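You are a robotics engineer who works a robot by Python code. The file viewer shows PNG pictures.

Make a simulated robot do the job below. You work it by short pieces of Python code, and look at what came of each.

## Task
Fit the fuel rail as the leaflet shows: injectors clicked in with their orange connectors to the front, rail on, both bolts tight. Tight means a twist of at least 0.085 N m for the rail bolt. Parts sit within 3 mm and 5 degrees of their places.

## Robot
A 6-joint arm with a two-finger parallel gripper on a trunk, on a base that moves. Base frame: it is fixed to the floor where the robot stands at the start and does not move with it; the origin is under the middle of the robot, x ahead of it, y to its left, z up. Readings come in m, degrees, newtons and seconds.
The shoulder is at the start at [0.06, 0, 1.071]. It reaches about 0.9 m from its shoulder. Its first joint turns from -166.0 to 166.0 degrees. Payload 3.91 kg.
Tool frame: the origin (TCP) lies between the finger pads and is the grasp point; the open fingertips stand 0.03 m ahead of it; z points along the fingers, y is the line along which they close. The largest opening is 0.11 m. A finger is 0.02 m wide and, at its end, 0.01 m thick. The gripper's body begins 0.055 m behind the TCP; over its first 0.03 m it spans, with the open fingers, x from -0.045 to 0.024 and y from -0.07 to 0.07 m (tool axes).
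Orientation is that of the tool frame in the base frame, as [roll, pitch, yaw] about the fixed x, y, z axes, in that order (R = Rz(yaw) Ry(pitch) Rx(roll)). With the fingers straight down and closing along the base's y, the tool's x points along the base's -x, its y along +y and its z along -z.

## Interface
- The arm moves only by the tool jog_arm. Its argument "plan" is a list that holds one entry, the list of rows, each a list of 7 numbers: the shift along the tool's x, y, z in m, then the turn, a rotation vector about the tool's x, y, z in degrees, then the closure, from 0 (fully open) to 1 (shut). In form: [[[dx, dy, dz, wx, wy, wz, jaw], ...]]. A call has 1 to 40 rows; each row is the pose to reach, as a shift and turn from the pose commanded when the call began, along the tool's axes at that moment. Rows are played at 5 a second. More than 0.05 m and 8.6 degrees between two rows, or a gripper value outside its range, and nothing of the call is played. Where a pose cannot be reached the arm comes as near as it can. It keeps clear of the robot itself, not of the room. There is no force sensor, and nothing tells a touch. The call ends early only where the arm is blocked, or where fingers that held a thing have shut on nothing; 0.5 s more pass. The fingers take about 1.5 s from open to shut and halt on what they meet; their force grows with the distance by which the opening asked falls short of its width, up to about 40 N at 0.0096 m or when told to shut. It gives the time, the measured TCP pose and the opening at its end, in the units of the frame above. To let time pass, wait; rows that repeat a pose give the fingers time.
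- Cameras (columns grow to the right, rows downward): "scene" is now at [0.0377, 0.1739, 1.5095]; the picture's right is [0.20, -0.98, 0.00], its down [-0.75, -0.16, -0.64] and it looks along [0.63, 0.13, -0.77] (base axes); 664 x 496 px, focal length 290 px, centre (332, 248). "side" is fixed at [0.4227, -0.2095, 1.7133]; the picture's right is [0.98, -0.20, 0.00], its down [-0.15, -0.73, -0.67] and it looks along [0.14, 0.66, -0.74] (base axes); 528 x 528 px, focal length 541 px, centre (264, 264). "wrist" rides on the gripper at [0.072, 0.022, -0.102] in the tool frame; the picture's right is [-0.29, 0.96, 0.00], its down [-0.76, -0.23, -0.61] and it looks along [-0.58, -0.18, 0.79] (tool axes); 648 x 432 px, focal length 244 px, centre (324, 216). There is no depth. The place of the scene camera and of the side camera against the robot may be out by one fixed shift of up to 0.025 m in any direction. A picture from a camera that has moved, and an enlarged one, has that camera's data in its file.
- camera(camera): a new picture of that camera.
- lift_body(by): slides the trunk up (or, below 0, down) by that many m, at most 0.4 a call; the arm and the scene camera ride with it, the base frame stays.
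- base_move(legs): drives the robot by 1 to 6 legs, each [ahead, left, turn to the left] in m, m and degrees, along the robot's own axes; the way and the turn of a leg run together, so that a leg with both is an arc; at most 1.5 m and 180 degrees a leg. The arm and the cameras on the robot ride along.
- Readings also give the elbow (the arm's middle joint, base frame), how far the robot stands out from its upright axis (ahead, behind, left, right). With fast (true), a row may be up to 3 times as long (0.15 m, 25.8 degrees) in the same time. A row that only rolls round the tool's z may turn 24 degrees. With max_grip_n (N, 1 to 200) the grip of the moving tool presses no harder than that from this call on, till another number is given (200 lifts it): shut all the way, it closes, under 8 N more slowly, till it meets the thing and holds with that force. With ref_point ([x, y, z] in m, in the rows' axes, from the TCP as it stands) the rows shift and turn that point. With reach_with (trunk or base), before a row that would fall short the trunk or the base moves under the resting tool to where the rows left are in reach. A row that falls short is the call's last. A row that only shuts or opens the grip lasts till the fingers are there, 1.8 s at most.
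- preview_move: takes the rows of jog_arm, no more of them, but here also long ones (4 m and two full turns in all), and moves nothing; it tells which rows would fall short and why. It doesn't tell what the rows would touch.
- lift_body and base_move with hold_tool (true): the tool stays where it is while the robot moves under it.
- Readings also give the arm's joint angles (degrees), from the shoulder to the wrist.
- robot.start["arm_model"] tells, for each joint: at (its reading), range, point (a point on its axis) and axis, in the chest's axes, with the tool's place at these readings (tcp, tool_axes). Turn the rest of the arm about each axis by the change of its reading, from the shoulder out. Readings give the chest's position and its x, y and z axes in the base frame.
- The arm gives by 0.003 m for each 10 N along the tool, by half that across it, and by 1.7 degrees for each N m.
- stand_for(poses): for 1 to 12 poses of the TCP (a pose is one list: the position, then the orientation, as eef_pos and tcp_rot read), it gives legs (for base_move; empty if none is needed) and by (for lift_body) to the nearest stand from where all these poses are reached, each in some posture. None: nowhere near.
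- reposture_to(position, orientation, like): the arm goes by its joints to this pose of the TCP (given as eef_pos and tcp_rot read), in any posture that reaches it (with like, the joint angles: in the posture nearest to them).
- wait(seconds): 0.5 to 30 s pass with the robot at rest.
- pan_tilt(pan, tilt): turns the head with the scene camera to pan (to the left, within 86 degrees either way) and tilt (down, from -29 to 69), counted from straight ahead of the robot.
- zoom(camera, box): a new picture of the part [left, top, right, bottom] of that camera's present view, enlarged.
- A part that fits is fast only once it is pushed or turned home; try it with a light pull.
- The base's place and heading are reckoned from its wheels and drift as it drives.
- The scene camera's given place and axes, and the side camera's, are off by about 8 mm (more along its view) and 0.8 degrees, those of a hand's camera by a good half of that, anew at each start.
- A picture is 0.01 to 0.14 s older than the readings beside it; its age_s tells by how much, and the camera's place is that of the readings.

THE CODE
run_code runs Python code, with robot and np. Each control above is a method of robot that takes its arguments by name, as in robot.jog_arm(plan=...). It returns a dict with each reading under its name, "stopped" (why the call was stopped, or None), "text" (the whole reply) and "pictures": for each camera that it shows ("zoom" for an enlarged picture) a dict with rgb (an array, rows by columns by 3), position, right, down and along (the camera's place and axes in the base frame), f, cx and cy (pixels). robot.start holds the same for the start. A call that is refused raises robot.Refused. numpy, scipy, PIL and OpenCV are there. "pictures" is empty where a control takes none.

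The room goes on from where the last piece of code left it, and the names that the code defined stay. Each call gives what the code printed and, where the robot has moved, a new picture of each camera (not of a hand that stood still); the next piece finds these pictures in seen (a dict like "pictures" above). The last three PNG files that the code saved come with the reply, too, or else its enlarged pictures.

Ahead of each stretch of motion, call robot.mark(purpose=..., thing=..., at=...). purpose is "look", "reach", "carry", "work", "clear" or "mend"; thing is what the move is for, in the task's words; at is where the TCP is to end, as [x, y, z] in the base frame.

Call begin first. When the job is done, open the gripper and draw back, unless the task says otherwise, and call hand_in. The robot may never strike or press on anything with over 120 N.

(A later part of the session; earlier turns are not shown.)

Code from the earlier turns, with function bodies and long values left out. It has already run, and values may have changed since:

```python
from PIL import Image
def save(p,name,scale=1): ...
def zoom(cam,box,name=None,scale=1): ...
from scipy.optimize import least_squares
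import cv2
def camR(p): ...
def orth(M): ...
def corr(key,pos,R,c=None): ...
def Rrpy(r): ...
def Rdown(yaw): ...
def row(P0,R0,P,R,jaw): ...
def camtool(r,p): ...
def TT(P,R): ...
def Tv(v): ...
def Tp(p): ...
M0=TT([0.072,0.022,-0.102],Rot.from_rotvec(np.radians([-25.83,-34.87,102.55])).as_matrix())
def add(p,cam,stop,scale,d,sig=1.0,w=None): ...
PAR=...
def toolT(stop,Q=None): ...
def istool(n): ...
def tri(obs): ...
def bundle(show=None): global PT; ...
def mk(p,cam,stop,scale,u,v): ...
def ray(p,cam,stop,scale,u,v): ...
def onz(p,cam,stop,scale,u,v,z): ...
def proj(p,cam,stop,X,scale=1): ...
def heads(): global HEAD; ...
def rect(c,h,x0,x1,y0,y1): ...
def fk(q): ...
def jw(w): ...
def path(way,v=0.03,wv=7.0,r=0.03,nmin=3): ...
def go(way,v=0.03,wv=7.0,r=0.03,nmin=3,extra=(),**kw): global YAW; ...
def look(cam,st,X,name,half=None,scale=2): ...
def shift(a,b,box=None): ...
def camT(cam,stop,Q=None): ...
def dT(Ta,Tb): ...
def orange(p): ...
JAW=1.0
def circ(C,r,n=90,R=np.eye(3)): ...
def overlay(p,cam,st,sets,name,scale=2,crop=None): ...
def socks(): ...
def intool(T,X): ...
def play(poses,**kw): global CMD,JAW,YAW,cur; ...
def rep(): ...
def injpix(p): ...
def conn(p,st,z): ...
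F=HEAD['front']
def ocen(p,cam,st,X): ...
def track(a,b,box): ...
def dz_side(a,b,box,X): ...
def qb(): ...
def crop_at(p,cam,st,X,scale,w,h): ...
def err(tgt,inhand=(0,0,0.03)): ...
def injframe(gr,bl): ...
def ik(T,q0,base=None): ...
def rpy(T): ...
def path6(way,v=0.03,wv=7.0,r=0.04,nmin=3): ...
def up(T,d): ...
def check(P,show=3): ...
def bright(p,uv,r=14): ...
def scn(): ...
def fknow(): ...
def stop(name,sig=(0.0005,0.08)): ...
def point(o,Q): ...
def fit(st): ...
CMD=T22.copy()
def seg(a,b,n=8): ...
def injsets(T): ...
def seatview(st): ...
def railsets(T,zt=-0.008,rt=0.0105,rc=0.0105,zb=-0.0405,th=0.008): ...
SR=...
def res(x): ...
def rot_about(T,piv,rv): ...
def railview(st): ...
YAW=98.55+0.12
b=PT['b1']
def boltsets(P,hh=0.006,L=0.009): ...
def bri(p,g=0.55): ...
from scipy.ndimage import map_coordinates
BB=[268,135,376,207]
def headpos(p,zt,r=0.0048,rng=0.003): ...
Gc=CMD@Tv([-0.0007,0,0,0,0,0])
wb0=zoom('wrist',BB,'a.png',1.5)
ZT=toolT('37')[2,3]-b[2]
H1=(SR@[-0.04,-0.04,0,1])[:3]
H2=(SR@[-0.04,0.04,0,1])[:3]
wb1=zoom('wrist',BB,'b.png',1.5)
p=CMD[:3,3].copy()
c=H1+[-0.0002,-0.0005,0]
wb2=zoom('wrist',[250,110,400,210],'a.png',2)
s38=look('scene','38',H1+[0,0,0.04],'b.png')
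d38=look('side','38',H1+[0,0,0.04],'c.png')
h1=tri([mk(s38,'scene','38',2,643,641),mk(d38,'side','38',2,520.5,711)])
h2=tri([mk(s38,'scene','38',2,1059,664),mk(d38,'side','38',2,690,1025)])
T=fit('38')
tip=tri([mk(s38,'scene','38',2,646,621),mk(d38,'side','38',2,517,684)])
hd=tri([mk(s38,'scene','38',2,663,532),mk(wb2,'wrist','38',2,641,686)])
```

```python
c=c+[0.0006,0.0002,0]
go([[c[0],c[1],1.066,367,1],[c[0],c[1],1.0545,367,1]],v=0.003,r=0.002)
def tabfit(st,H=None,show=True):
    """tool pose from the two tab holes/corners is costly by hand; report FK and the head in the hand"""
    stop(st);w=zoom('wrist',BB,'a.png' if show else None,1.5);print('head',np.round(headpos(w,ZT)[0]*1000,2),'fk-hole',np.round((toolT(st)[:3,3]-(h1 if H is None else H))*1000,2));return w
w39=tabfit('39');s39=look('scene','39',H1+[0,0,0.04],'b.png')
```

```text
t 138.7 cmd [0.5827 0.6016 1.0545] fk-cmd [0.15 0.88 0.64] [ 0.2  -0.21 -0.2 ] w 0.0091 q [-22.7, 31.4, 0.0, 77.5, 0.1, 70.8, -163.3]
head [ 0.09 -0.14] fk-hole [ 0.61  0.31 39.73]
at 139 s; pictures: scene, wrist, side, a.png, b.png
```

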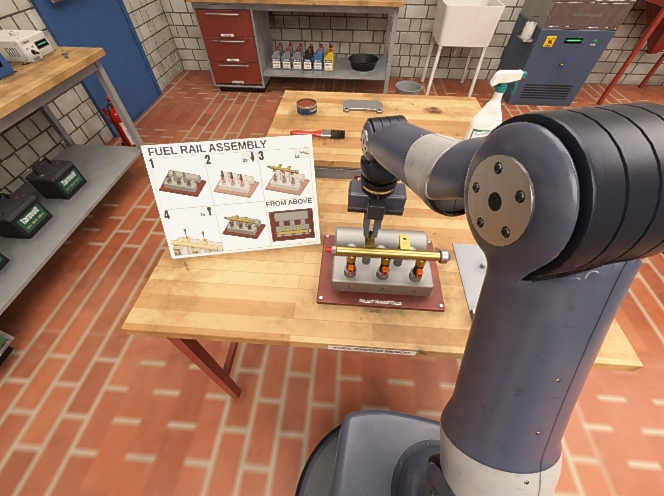

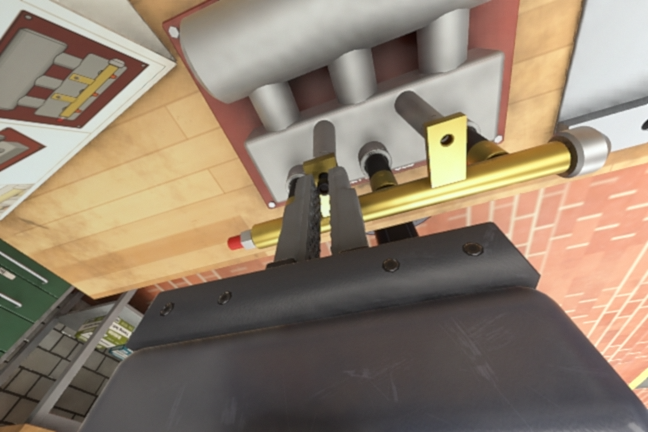

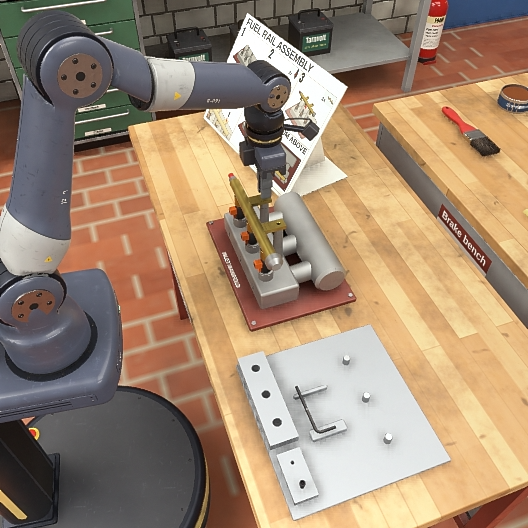

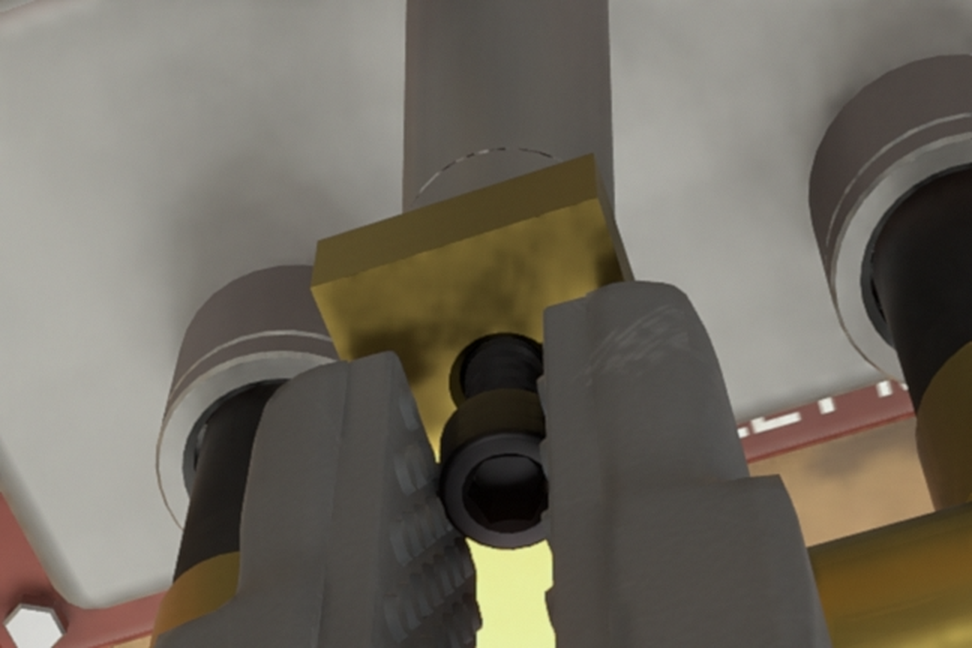

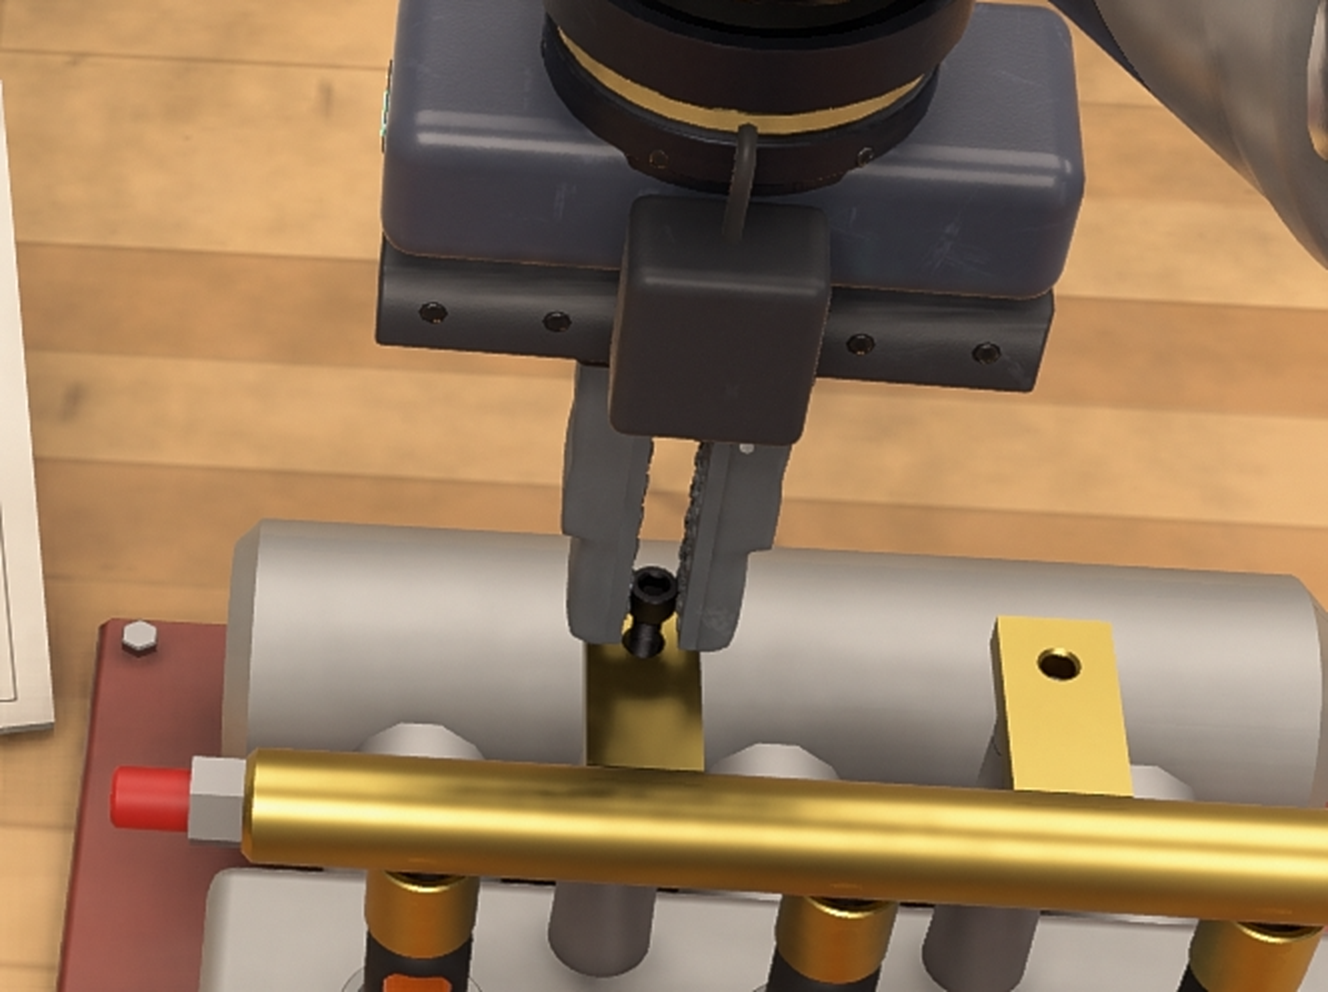

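```python
z=1.0545
for i in range(3):
    z-=0.0025
    go([[c[0],c[1],z,367,1]],nmin=2)
    e=fknow()[2,3]-z;hp=headpos(zoom('wrist',BB),ZT)[0];print(e*1000,hp*1000)
    if e>0.0016 or abs(hp[0]-0.0001)>0.0003: break
w40=tabfit('40');s40=look('scene','40',H1+[0,0,0.04],'b.png')
```

```text
t 139.3 cmd [0.5827 0.6016 1.052 ] fk-cmd [-0.02  0.81  0.42] [ 0.16 -0.12 -0.2 ] w 0.0091 q [-22.7, 31.6, 0.0, 77.7, 0.1, 70.5, -163.3]
0.420253944177551 [ 0.0919 -0.1354]
t 140.1 cmd [0.5827 0.6016 1.0495] fk-cmd [-0.01  0.77  0.26] [ 0.16 -0.13 -0.2 ] w 0.0092 q [-22.7, 31.8, 0.0, 77.9, 0.1, 70.1, -163.3]
0.26492607544392754 [ 0.1973 -0.1272]
t 140.8 cmd [0.5827 0.6016 1.047 ] fk-cmd [0.3  0.39 2.73] [ 0.09 -0.18 -0.17] w 0.0093 q [-22.7, 31.9, 0.0, 77.8, 0.0, 70.1, -163.3]
2.7306809650358144 [ 0.1934 -0.1142]
head [ 0.19 -0.11] fk-hole [ 0.76 -0.19 34.31]
at 141 s; pictures: scene, wrist, side, a.png, b.png
```

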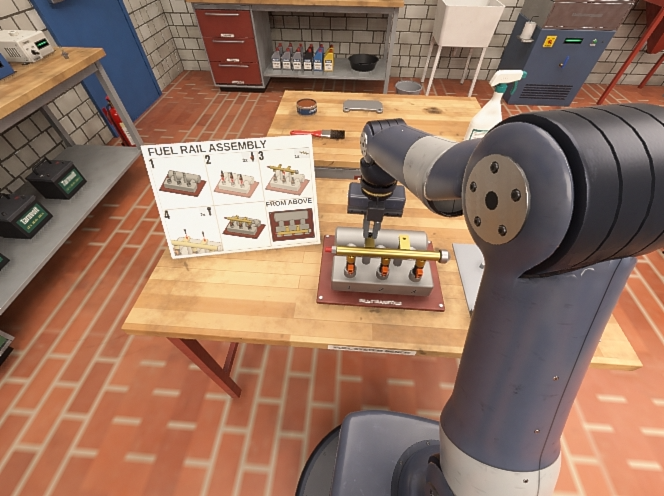

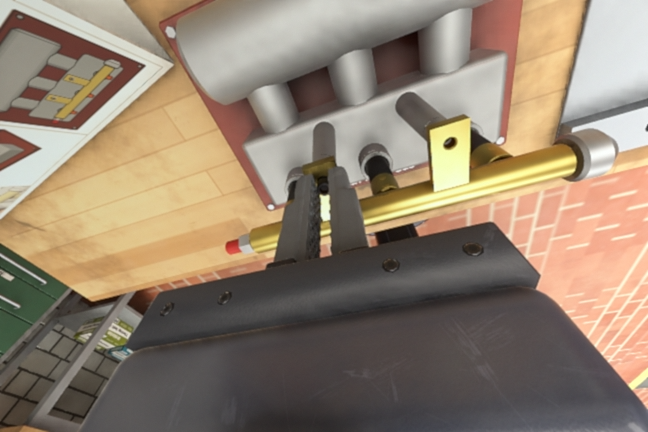

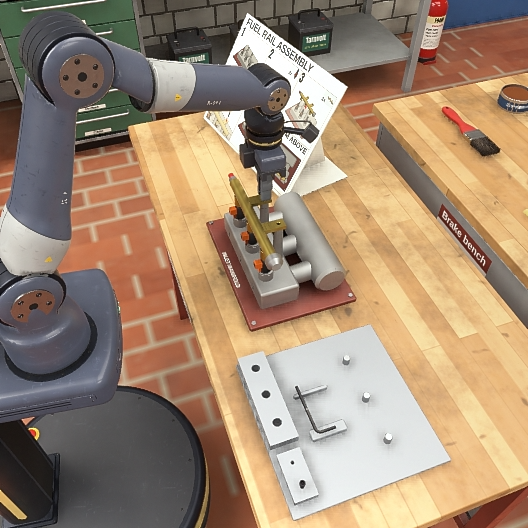

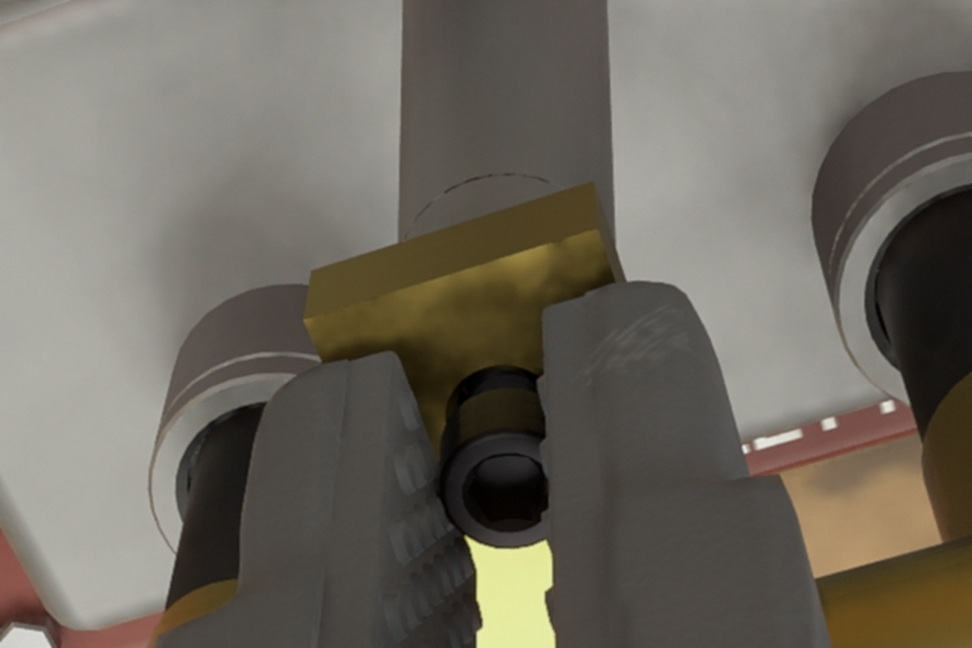

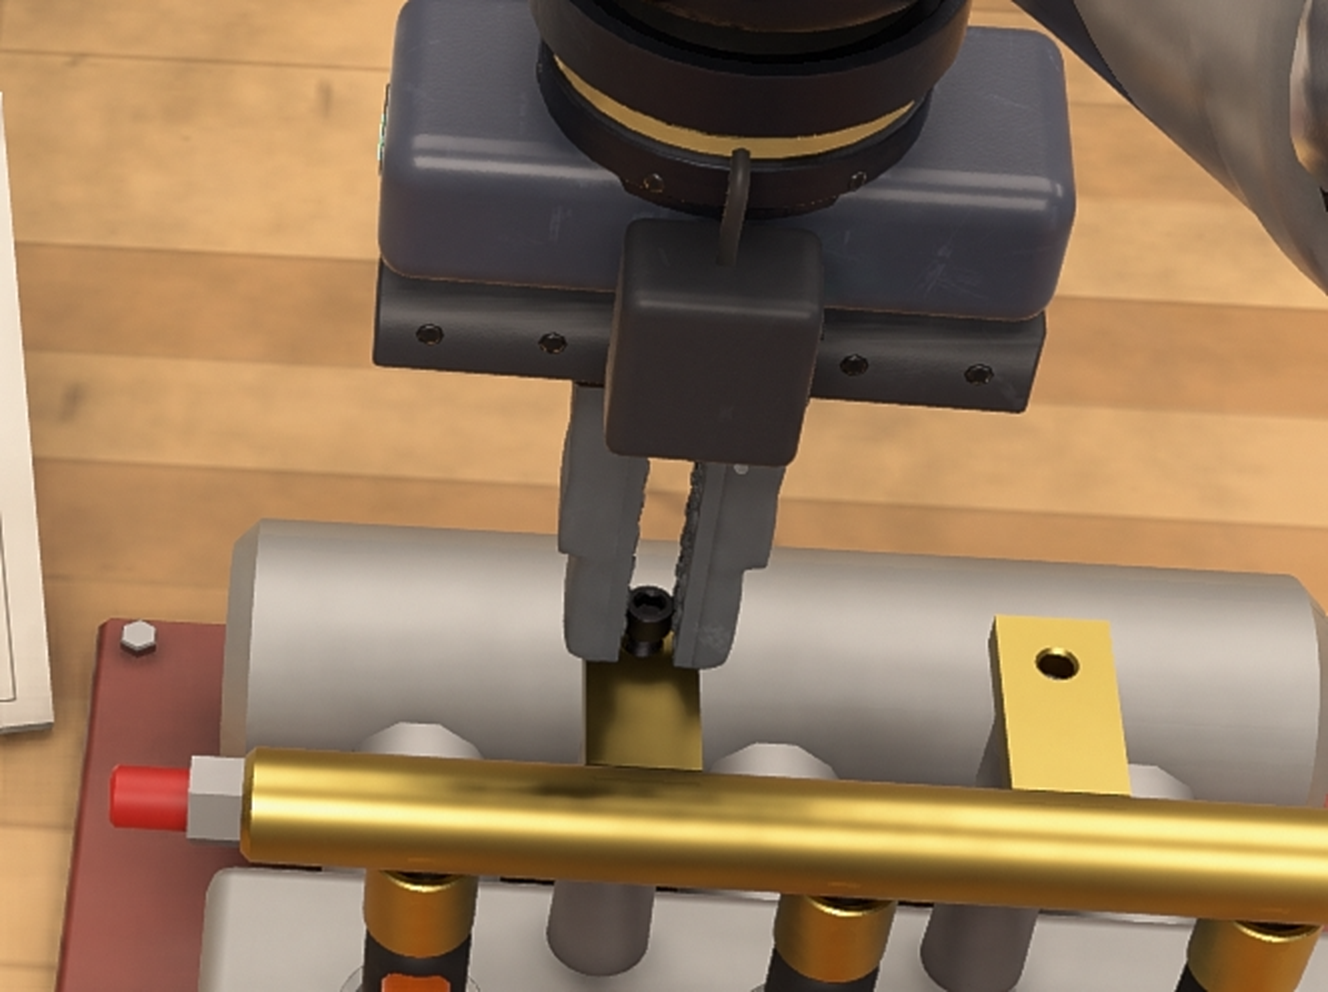

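```python
robot.mark(purpose='work',thing='rail bolt',at=[float(h1[0]),float(h1[1]),1.047])
def rolls(y0,y1,step=21):
    n=int(np.ceil(abs(y1-y0)/step+2));k=np.arange(n);sp=np.minimum(1,np.minimum(k+1,n-k)/3)
    return y0+(y1-y0)*np.cumsum(sp)/sp.sum()
def turn(pos,y1,jaw,step=21,pre=(),post=(),**kw):
    global YAW
    o=play(list(pre)+[(TT(pos,Rdown(y)),jaw) for y in rolls(YAW,y1,step)]+list(post),**kw);YAW=y1;return o
c=c+[-0.0001,-0.0002,0]
turn([c[0],c[1],1.0480],40,1.0,step=18)
w41=tabfit('41');s41=look('scene','41',H1+[0,0,0.04],'b.png')
```

```text
t 145.4 cmd [0.5826 0.6014 1.048 ] fk-cmd [0.73 0.22 0.63] [-0.03  0.33 -0.3 ] w 0.0093 q [-22.6, 32.2, 0.0, 77.5, 0.1, 70.6, 163.7]
head [-0.18 -0.14] fk-hole [ 1.09 -0.56 33.21]
at 145 s; pictures: scene, wrist, side, a.png, b.png
```

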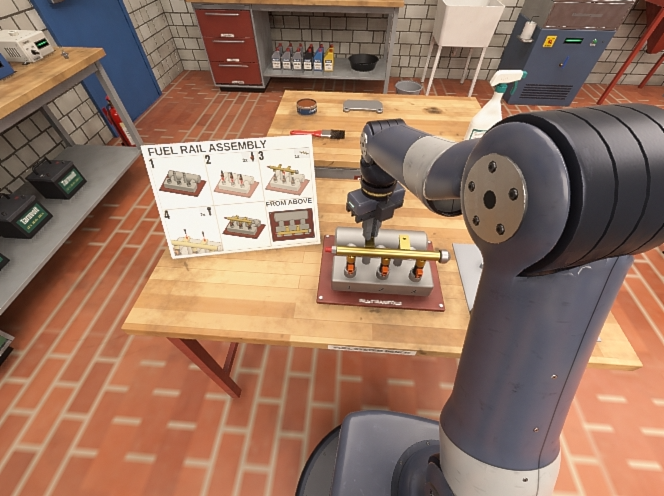

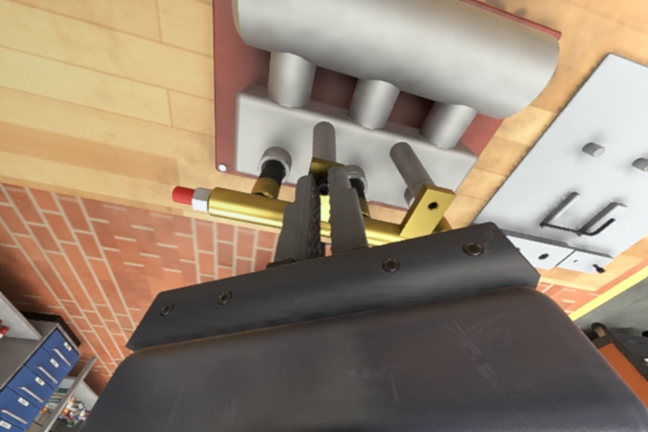

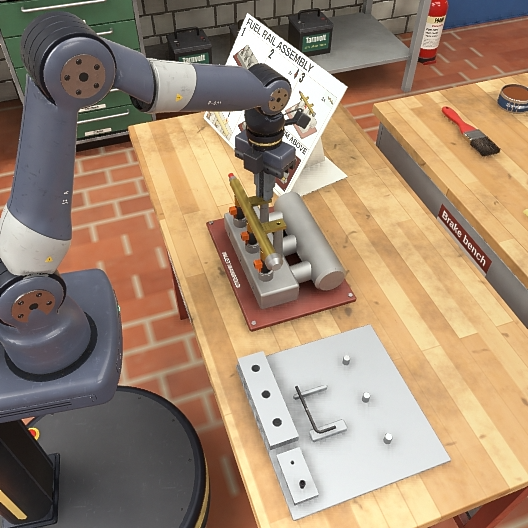

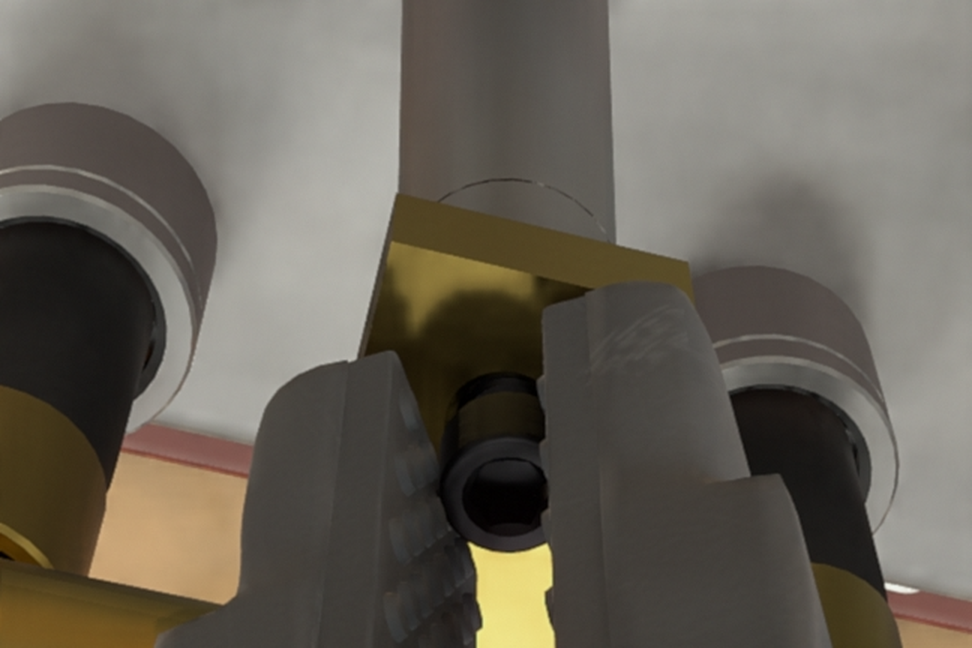

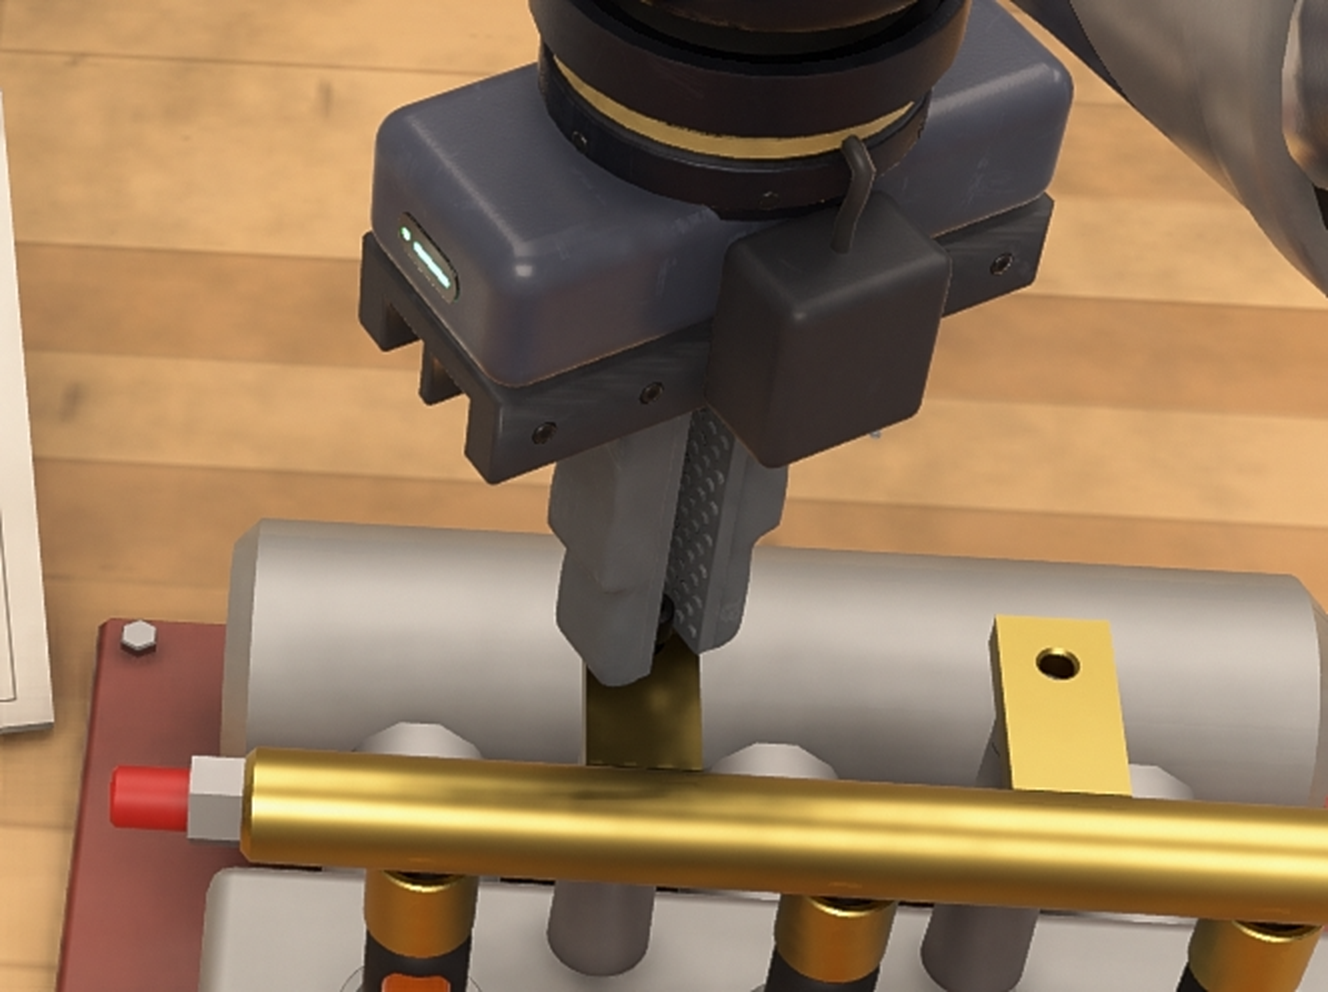

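```python
OPEN=jw(0.019)
pos=CMD[:3,3].copy()
turn(pos,367,OPEN,step=22.5,pre=[(CMD.copy(),OPEN)])
def headz(st,H,name=None):
    """height of the head's top over the tab, from its far edge in the scene camera"""
    p=look('scene',st,H+[0,0,0.04],name);g=np.log(np.asarray(p['rgb']).astype(float).mean(2)+15)
    a=np.radians(np.linspace(-55,55,30))
    def smp(z,rr):
        uv=proj(p,'scene',st,np.stack([H[0]+rr*np.cos(a),H[1]+rr*np.sin(a),H[2]+z+0*a],1));return map_coordinates(g,[uv[:,1]-.5,uv[:,0]-.5],order=1)
    Z=np.arange(0.003,0.014,0.00005);sc=[np.mean(smp(z,0.0053)-smp(z,0.0043)) for z in Z];return Z[int(np.argmax(sc))],max(sc),p
stop('42');hz,q,_=headz('42',h1,'b.png');zt=toolT('42')[2,3]+0.0003-h1[2]-hz
w42=zoom('wrist',BB,'a.png',1.5);print(hz,q,zt,headpos(w42,zt))
```

```text
t 149.7 cmd [0.5826 0.6014 1.048 ] fk-cmd [ 1.09  0.4  -0.26] [0.07 0.06 0.1 ] w 0.0193 q [-22.6, 32.1, 0.0, 77.8, 0.1, 70.1, -163.7]
0.009550000000000017 1.0855805318608334 0.023074543460383998 (array([-0.0008, -0.0006]), np.float64(1.1747163605523734))
at 150 s; pictures: scene, wrist, side, b.png, a.png
```

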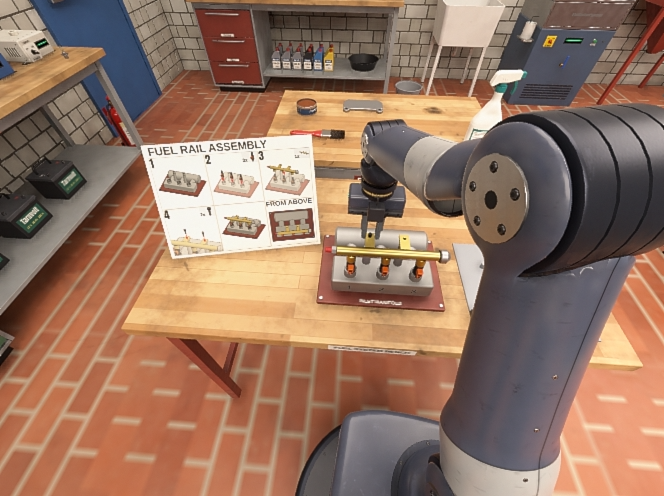

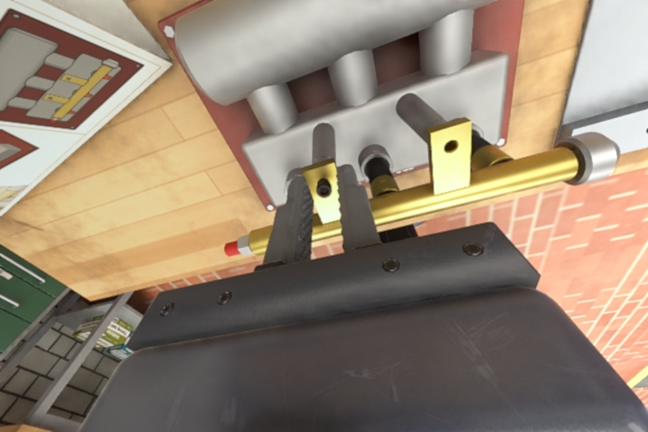

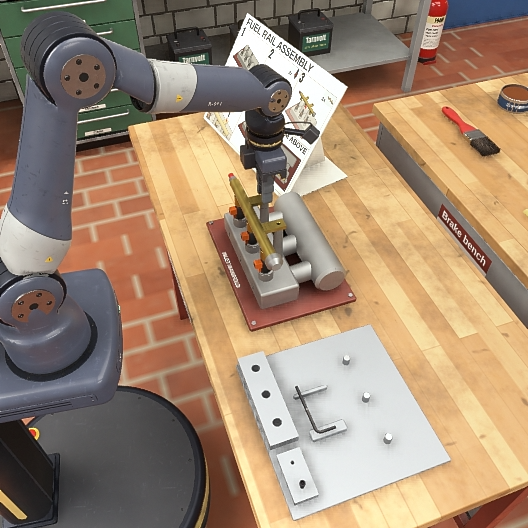

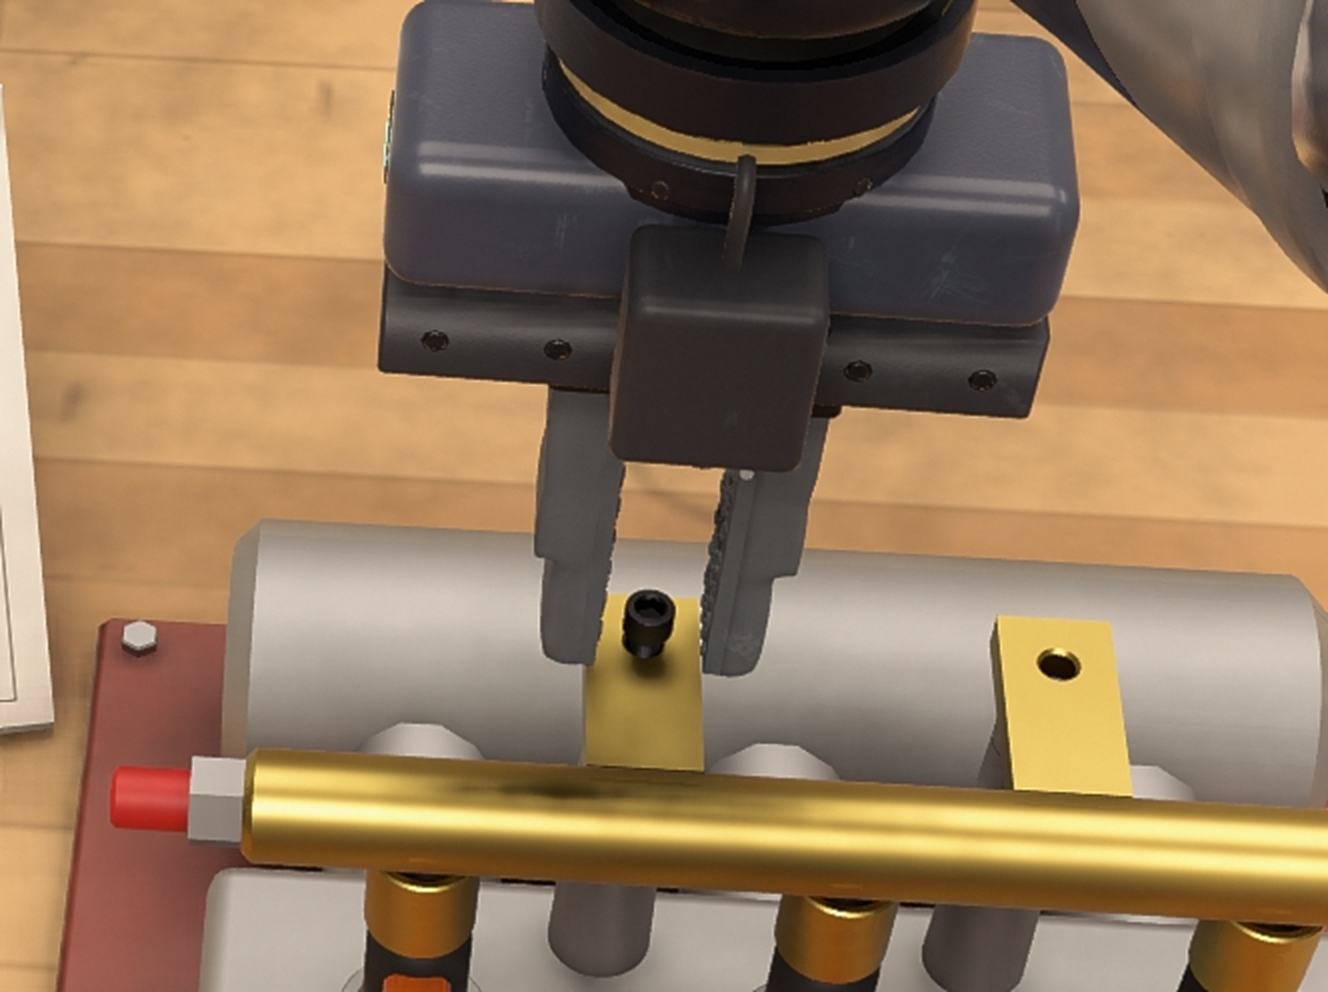

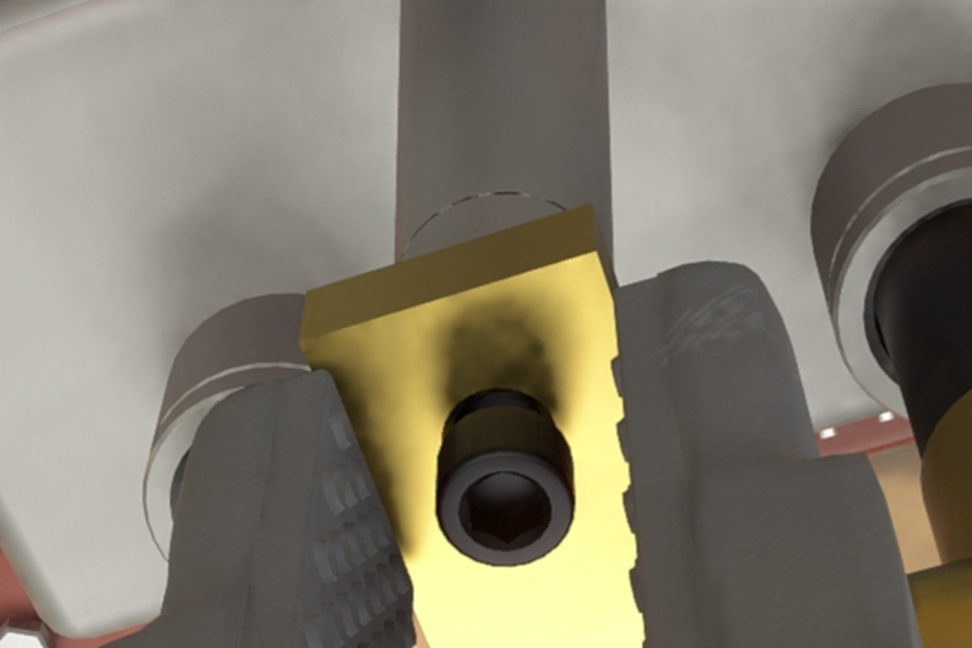

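```python
NS=[50]
def measure(H,names=(None,None)):
    NS[0]+=1;st=str(NS[0]);stop(st);hz,q,_=headz(st,H,names[1]);zt=toolT(st)[2,3]+0.0003-H[2]-hz
    w=zoom('wrist',BB,names[0],1.5);hp,q2=headpos(w,zt);print('  head top over tab %.2f mm (%.2f), tips over tab %.2f, in tool'%(hz*1000,q,(zt+hz-0.03)*1000),np.round(hp*1000,2),round(q2,2))
    return dict(st=st,hz=hz,zt=zt,hp=hp,w=w)
def topview(w,hp,zt,yaw,n=260):
    """the head's top seen from above, base x up"""
    Tm=M0@Tv(PAR['mount']);g=np.linspace(0.0062,-0.0062,n);X,Y=np.meshgrid(g,g,indexing='ij')
    P=np.stack([X,Y,0*X],-1)@Rdown(yaw)+[hp[0],hp[1],zt];q=(P-Tm[:3,3])@Tm[:3,:3]
    im=cv2.remap(np.asarray(w['rgb']).astype(np.float32),(q[...,0]/q[...,2]*w['f']+w['cx']-.5).astype(np.float32),(q[...,1]/q[...,2]*w['f']+w['cy']-.5).astype(np.float32),cv2.INTER_CUBIC)
    return (255*np.clip(im/110,0,1)**0.6).astype(np.uint8)
def stroke(H,m,y0,y1,grip=12,back=True):
    pos=(CMD@[m['hp'][0]*.6,m['hp'][1]*.6,0,1])[:3];pos[2]=max(H[2]+m['hz']+0.0240,H[2]+0.0311)
    T=TT(pos,Rdown(y0));p2=pos-[0,0,0.0004 if m['hz']>0.0068 else 0]
    turn(p2,y1,1.0,step=20,pre=[(T,OPEN),(T,1.0)],max_grip_n=grip)
    if back: turn(p2,y0,OPEN,step=22.5,pre=[(CMD.copy(),OPEN)])
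M=[measure(h1)]
for i in range(2):
    stroke(h1,M[-1],367,40);M.append(measure(h1,('a.png',None)))
    if M[-2]['hz']-M[-1]['hz']<0.0005: break
Image.fromarray(np.hstack([topview(m['w'],m['hp'],m['zt'],367) for m in M])).save('b.png')
```

```text
head top over tab 9.55 mm (1.08), tips over tab 2.62, in tool [-0.84 -0.64] 1.18
t 155.1 cmd [0.582  0.6017 1.0486] fk-cmd [ 0.54  0.18 -0.57] [-0.21  0.05 -0.1 ] w 0.0087 q [-22.8, 32.0, 0.0, 77.9, -0.2, 70.2, 163.8]
t 159.4 cmd [0.582  0.6017 1.0486] fk-cmd [0.16 0.69 0.86] [-0.14  0.08 -0.03] w 0.019 q [-22.8, 31.9, 0.0, 77.8, -0.1, 70.4, -163.3]
  head top over tab 8.60 mm (1.15), tips over tab 4.31, in tool [0.34 0.43] 1.19
t 164.5 cmd [0.5823 0.6015 1.0476] fk-cmd [ 0.17  0.35 -0.69] [-0.17 -0.04 -0.3 ] w 0.0089 q [-22.8, 32.0, 0.0, 78.1, -0.2, 69.9, 164.0]
t 168.7 cmd [0.5823 0.6015 1.0476] fk-cmd [1.48 0.81 0.09] [-0.39  0.19  0.03] w 0.0192 q [-22.8, 32.3, 0.0, 77.5, -0.3, 70.5, -163.3]
  head top over tab 7.80 mm (1.10), tips over tab 2.59, in tool [-0.74  0.22] 1.15
at 169 s; pictures: scene, wrist, side, a.png, b.png
```

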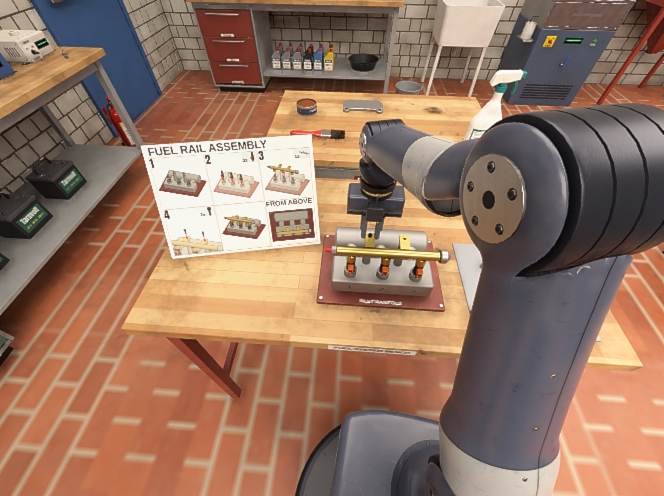

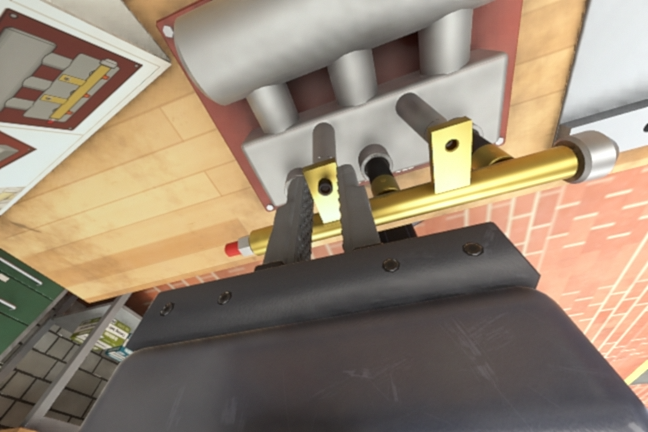

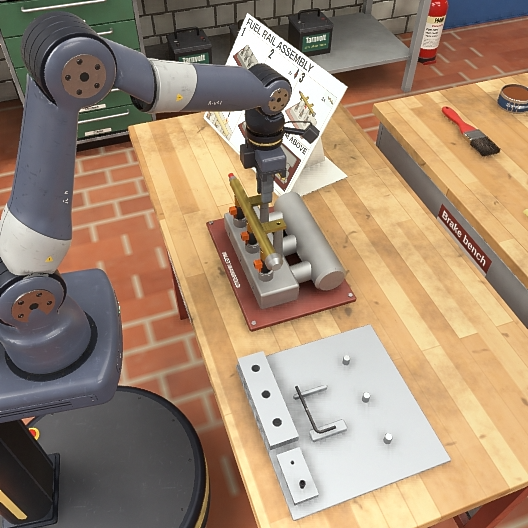

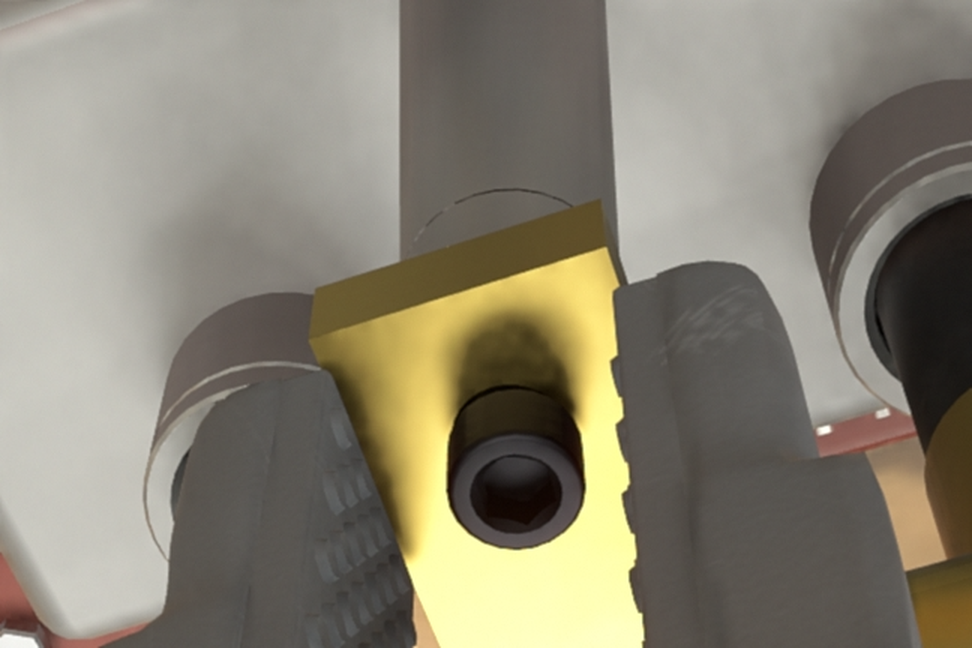

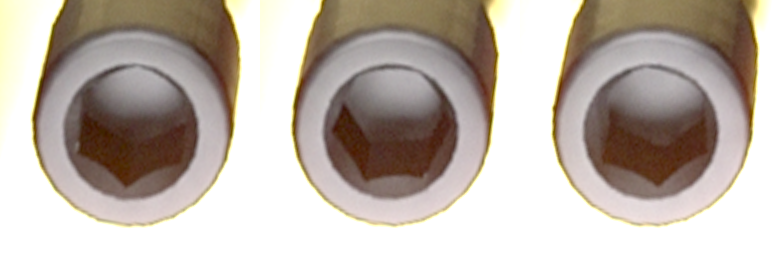

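```python
for i in range(2):
    stroke(h1,M[-1],367,40);M.append(measure(h1,('a.png',None)))
    if M[-2]['hz']-M[-1]['hz']<0.0005: break
Image.fromarray(np.hstack([topview(m['w'],m['hp'],m['zt'],367) for m in M])).save('b.png')
```

```text
t 174.3 cmd [0.5818 0.6013 1.0468] fk-cmd [ 0.99  0.98 -0.18] [-0.09 -0.01 -0.14] w 0.0084 q [-22.8, 32.1, 0.0, 78.0, -0.1, 69.9, 163.8]
t 178.5 cmd [0.5818 0.6013 1.0468] fk-cmd [ 0.42  0.3  -0.88] [-0.23 -0.18  0.24] w 0.0186 q [-22.8, 32.0, 0.0, 78.3, -0.3, 69.6, -163.5]
  head top over tab 6.85 mm (1.07), tips over tab 0.82, in tool [ 0.44 -0.14] 1.21
t 183.7 cmd [0.5821 0.6014 1.0461] fk-cmd [ 0.83  0.76 -0.36] [-0.06  0.12  0.03] w 0.0086 q [-22.7, 32.2, 0.0, 78.0, 0.0, 69.9, 163.5]
t 187.9 cmd [0.5821 0.6014 1.0461] fk-cmd [-0.1   0.98  0.57] [ 0.08  0.28 -0.03] w 0.0187 q [-22.7, 32.1, 0.0, 78.0, 0.2, 70.1, -163.5]
  head top over tab 5.95 mm (1.11), tips over tab 1.57, in tool [0.26 0.1 ] 1.2
at 188 s; pictures: scene, wrist, side, a.png, b.png
```

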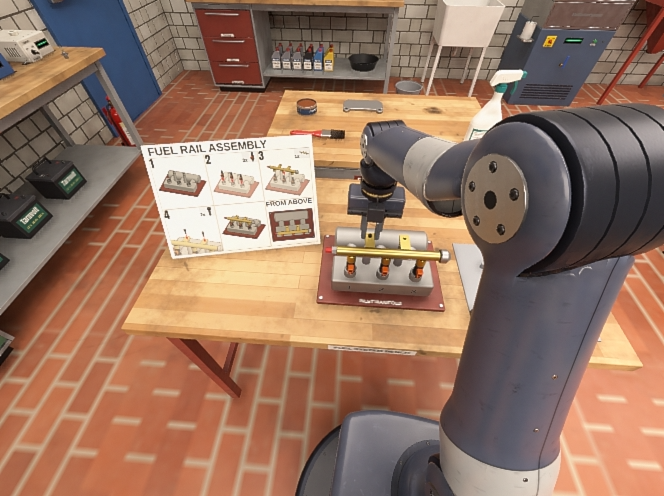

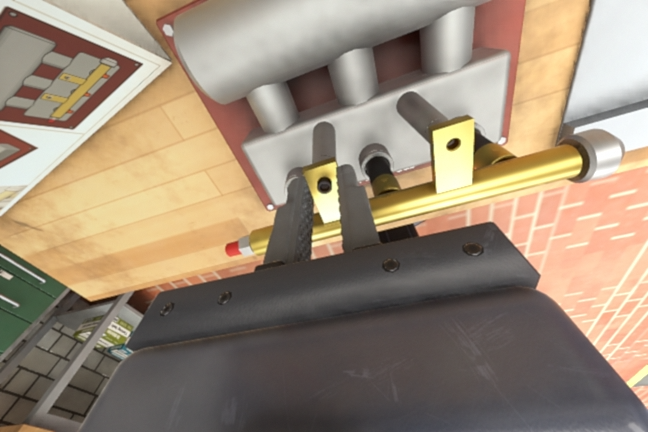

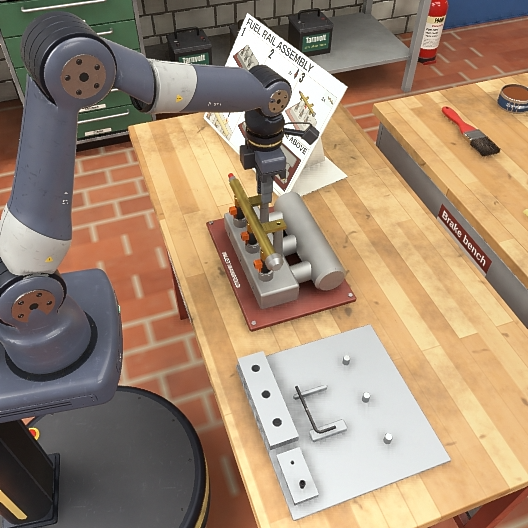

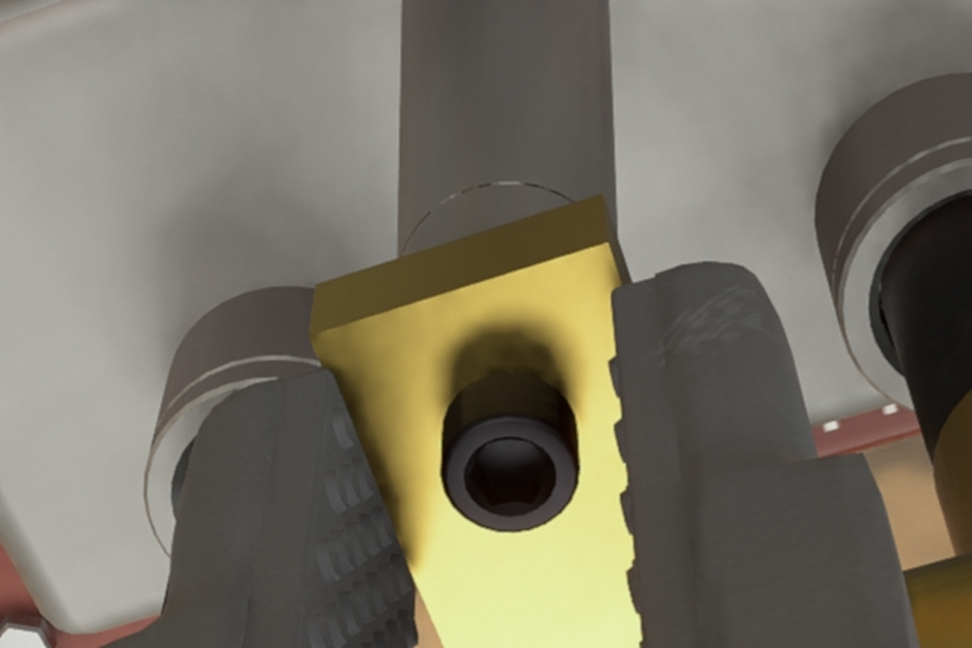

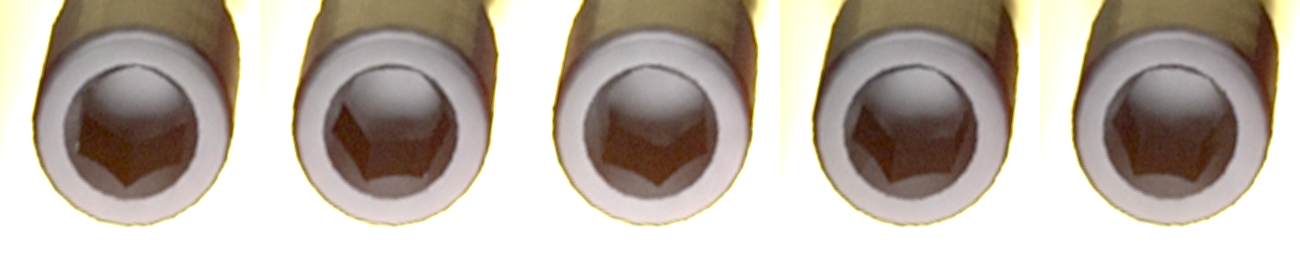

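```python
def wfull(): return robot.camera(camera='wrist')['pictures']['wrist']
def relrot(pA,pB,TA):
    """turn and shift of the tool between two near-alike hand pictures, in tool axes"""
    gA,gB=[cv2.cvtColor(np.asarray(p['rgb']).astype(np.uint8),cv2.COLOR_RGB2GRAY) for p in(pA,pB)]
    mask=np.full(gA.shape,255,np.uint8);cv2.fillPoly(mask,[np.array([(60,432),(140,275),(235,250),(270,150),(380,140),(400,225),(505,205),(570,285),(648,370),(648,432)])],0)
    pts=cv2.goodFeaturesToTrack(gA,600,0.005,6,mask=mask);nx,ok,_=cv2.calcOpticalFlowPyrLK(gA,gB,pts,None,winSize=(15,15),criteria=(3,50,1e-4))
    a,b_=pts[ok[:,0]>0,0]+.5,nx[ok[:,0]>0,0]+.5
    Tm=M0@Tv(PAR['mount']);Tc=TA@Tm;d=np.c_[(a[:,0]-pA['cx'])/pA['f'],(a[:,1]-pA['cy'])/pA['f'],np.ones(len(a))]@Tc[:3,:3].T
    X=Tc[:3,3]+d*((0.86-Tc[2,3])/d[:,2])[:,None];L=(X-PT['s2'])@Rrpy([0,0,F])
    table=(L[:,0]<0.15);near=(np.abs(L[:,1])<0.27)&(L[:,0]<0.19)
    X[~table]=(Tc[:3,3]+d*(-Tc[2,3]/np.minimum(d[:,2],-0.1))[:,None])[~table]
    X[near]=(Tc[:3,3]+d*((0.92-Tc[2,3])/d[:,2])[:,None])[near]
    Xt=(X-TA[:3,3])@TA[:3,:3]
    def res(x):
        T=Tv(x)@Tm;q=(Xt-T[:3,3])@T[:3,:3];return (np.c_[q[:,0]/q[:,2]*pA['f']+pA['cx'],q[:,1]/q[:,2]*pA['f']+pA['cy']]-b_).ravel()
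    r=least_squares(res,np.zeros(6),x_scale=0.001,loss='cauchy',f_scale=0.08)
    return np.round(r.x[:3]*1000,2),np.round(np.degrees(r.x[3:]),3),round(float(np.median(abs(r.fun))),3),len(a)
m=M[-1];pos=CMD[:3,3].copy()
play([(CMD.copy(),1.0)],max_grip_n=30)
V=[]
def snap(yaw):
    w=zoom('wrist',BB);hp,_=headpos(w,m['zt']);V.append(topview(w,hp,m['zt'],yaw));print('  in tool',hp*1000)
snap(367)
for y in (347,317):
    turn(pos,y,1.0,step=8);snap(y)
Image.fromarray(np.hstack(V)).save('a.png')
```

```text
t 188.8 cmd [0.5821 0.6014 1.0461] fk-cmd [0.25 0.99 0.3 ] [ 0.03 -0.06  0.13] w 0.0089 q [-22.8, 32.0, 0.0, 78.2, 0.0, 69.7, -163.5]
  in tool [ 0.349  -0.2058]
t 190.1 cmd [0.5821 0.6014 1.0461] fk-cmd [0.39 0.61 0.39] [ 0.02 -0.07  0.04] w 0.0083 q [-22.7, 32.0, 0.0, 78.2, 0.0, 69.7, -143.5]
  in tool [ 0.3224 -0.2081]
t 191.7 cmd [0.5821 0.6014 1.0461] fk-cmd [0.53 1.18 0.12] [ 0.04 -0.08 -0.17] w 0.0083 q [-22.8, 32.1, 0.0, 78.1, 0.0, 69.7, -113.2]
  in tool [ 0.3471 -0.1875]
at 192 s; pictures: scene, wrist, side, a.png
```

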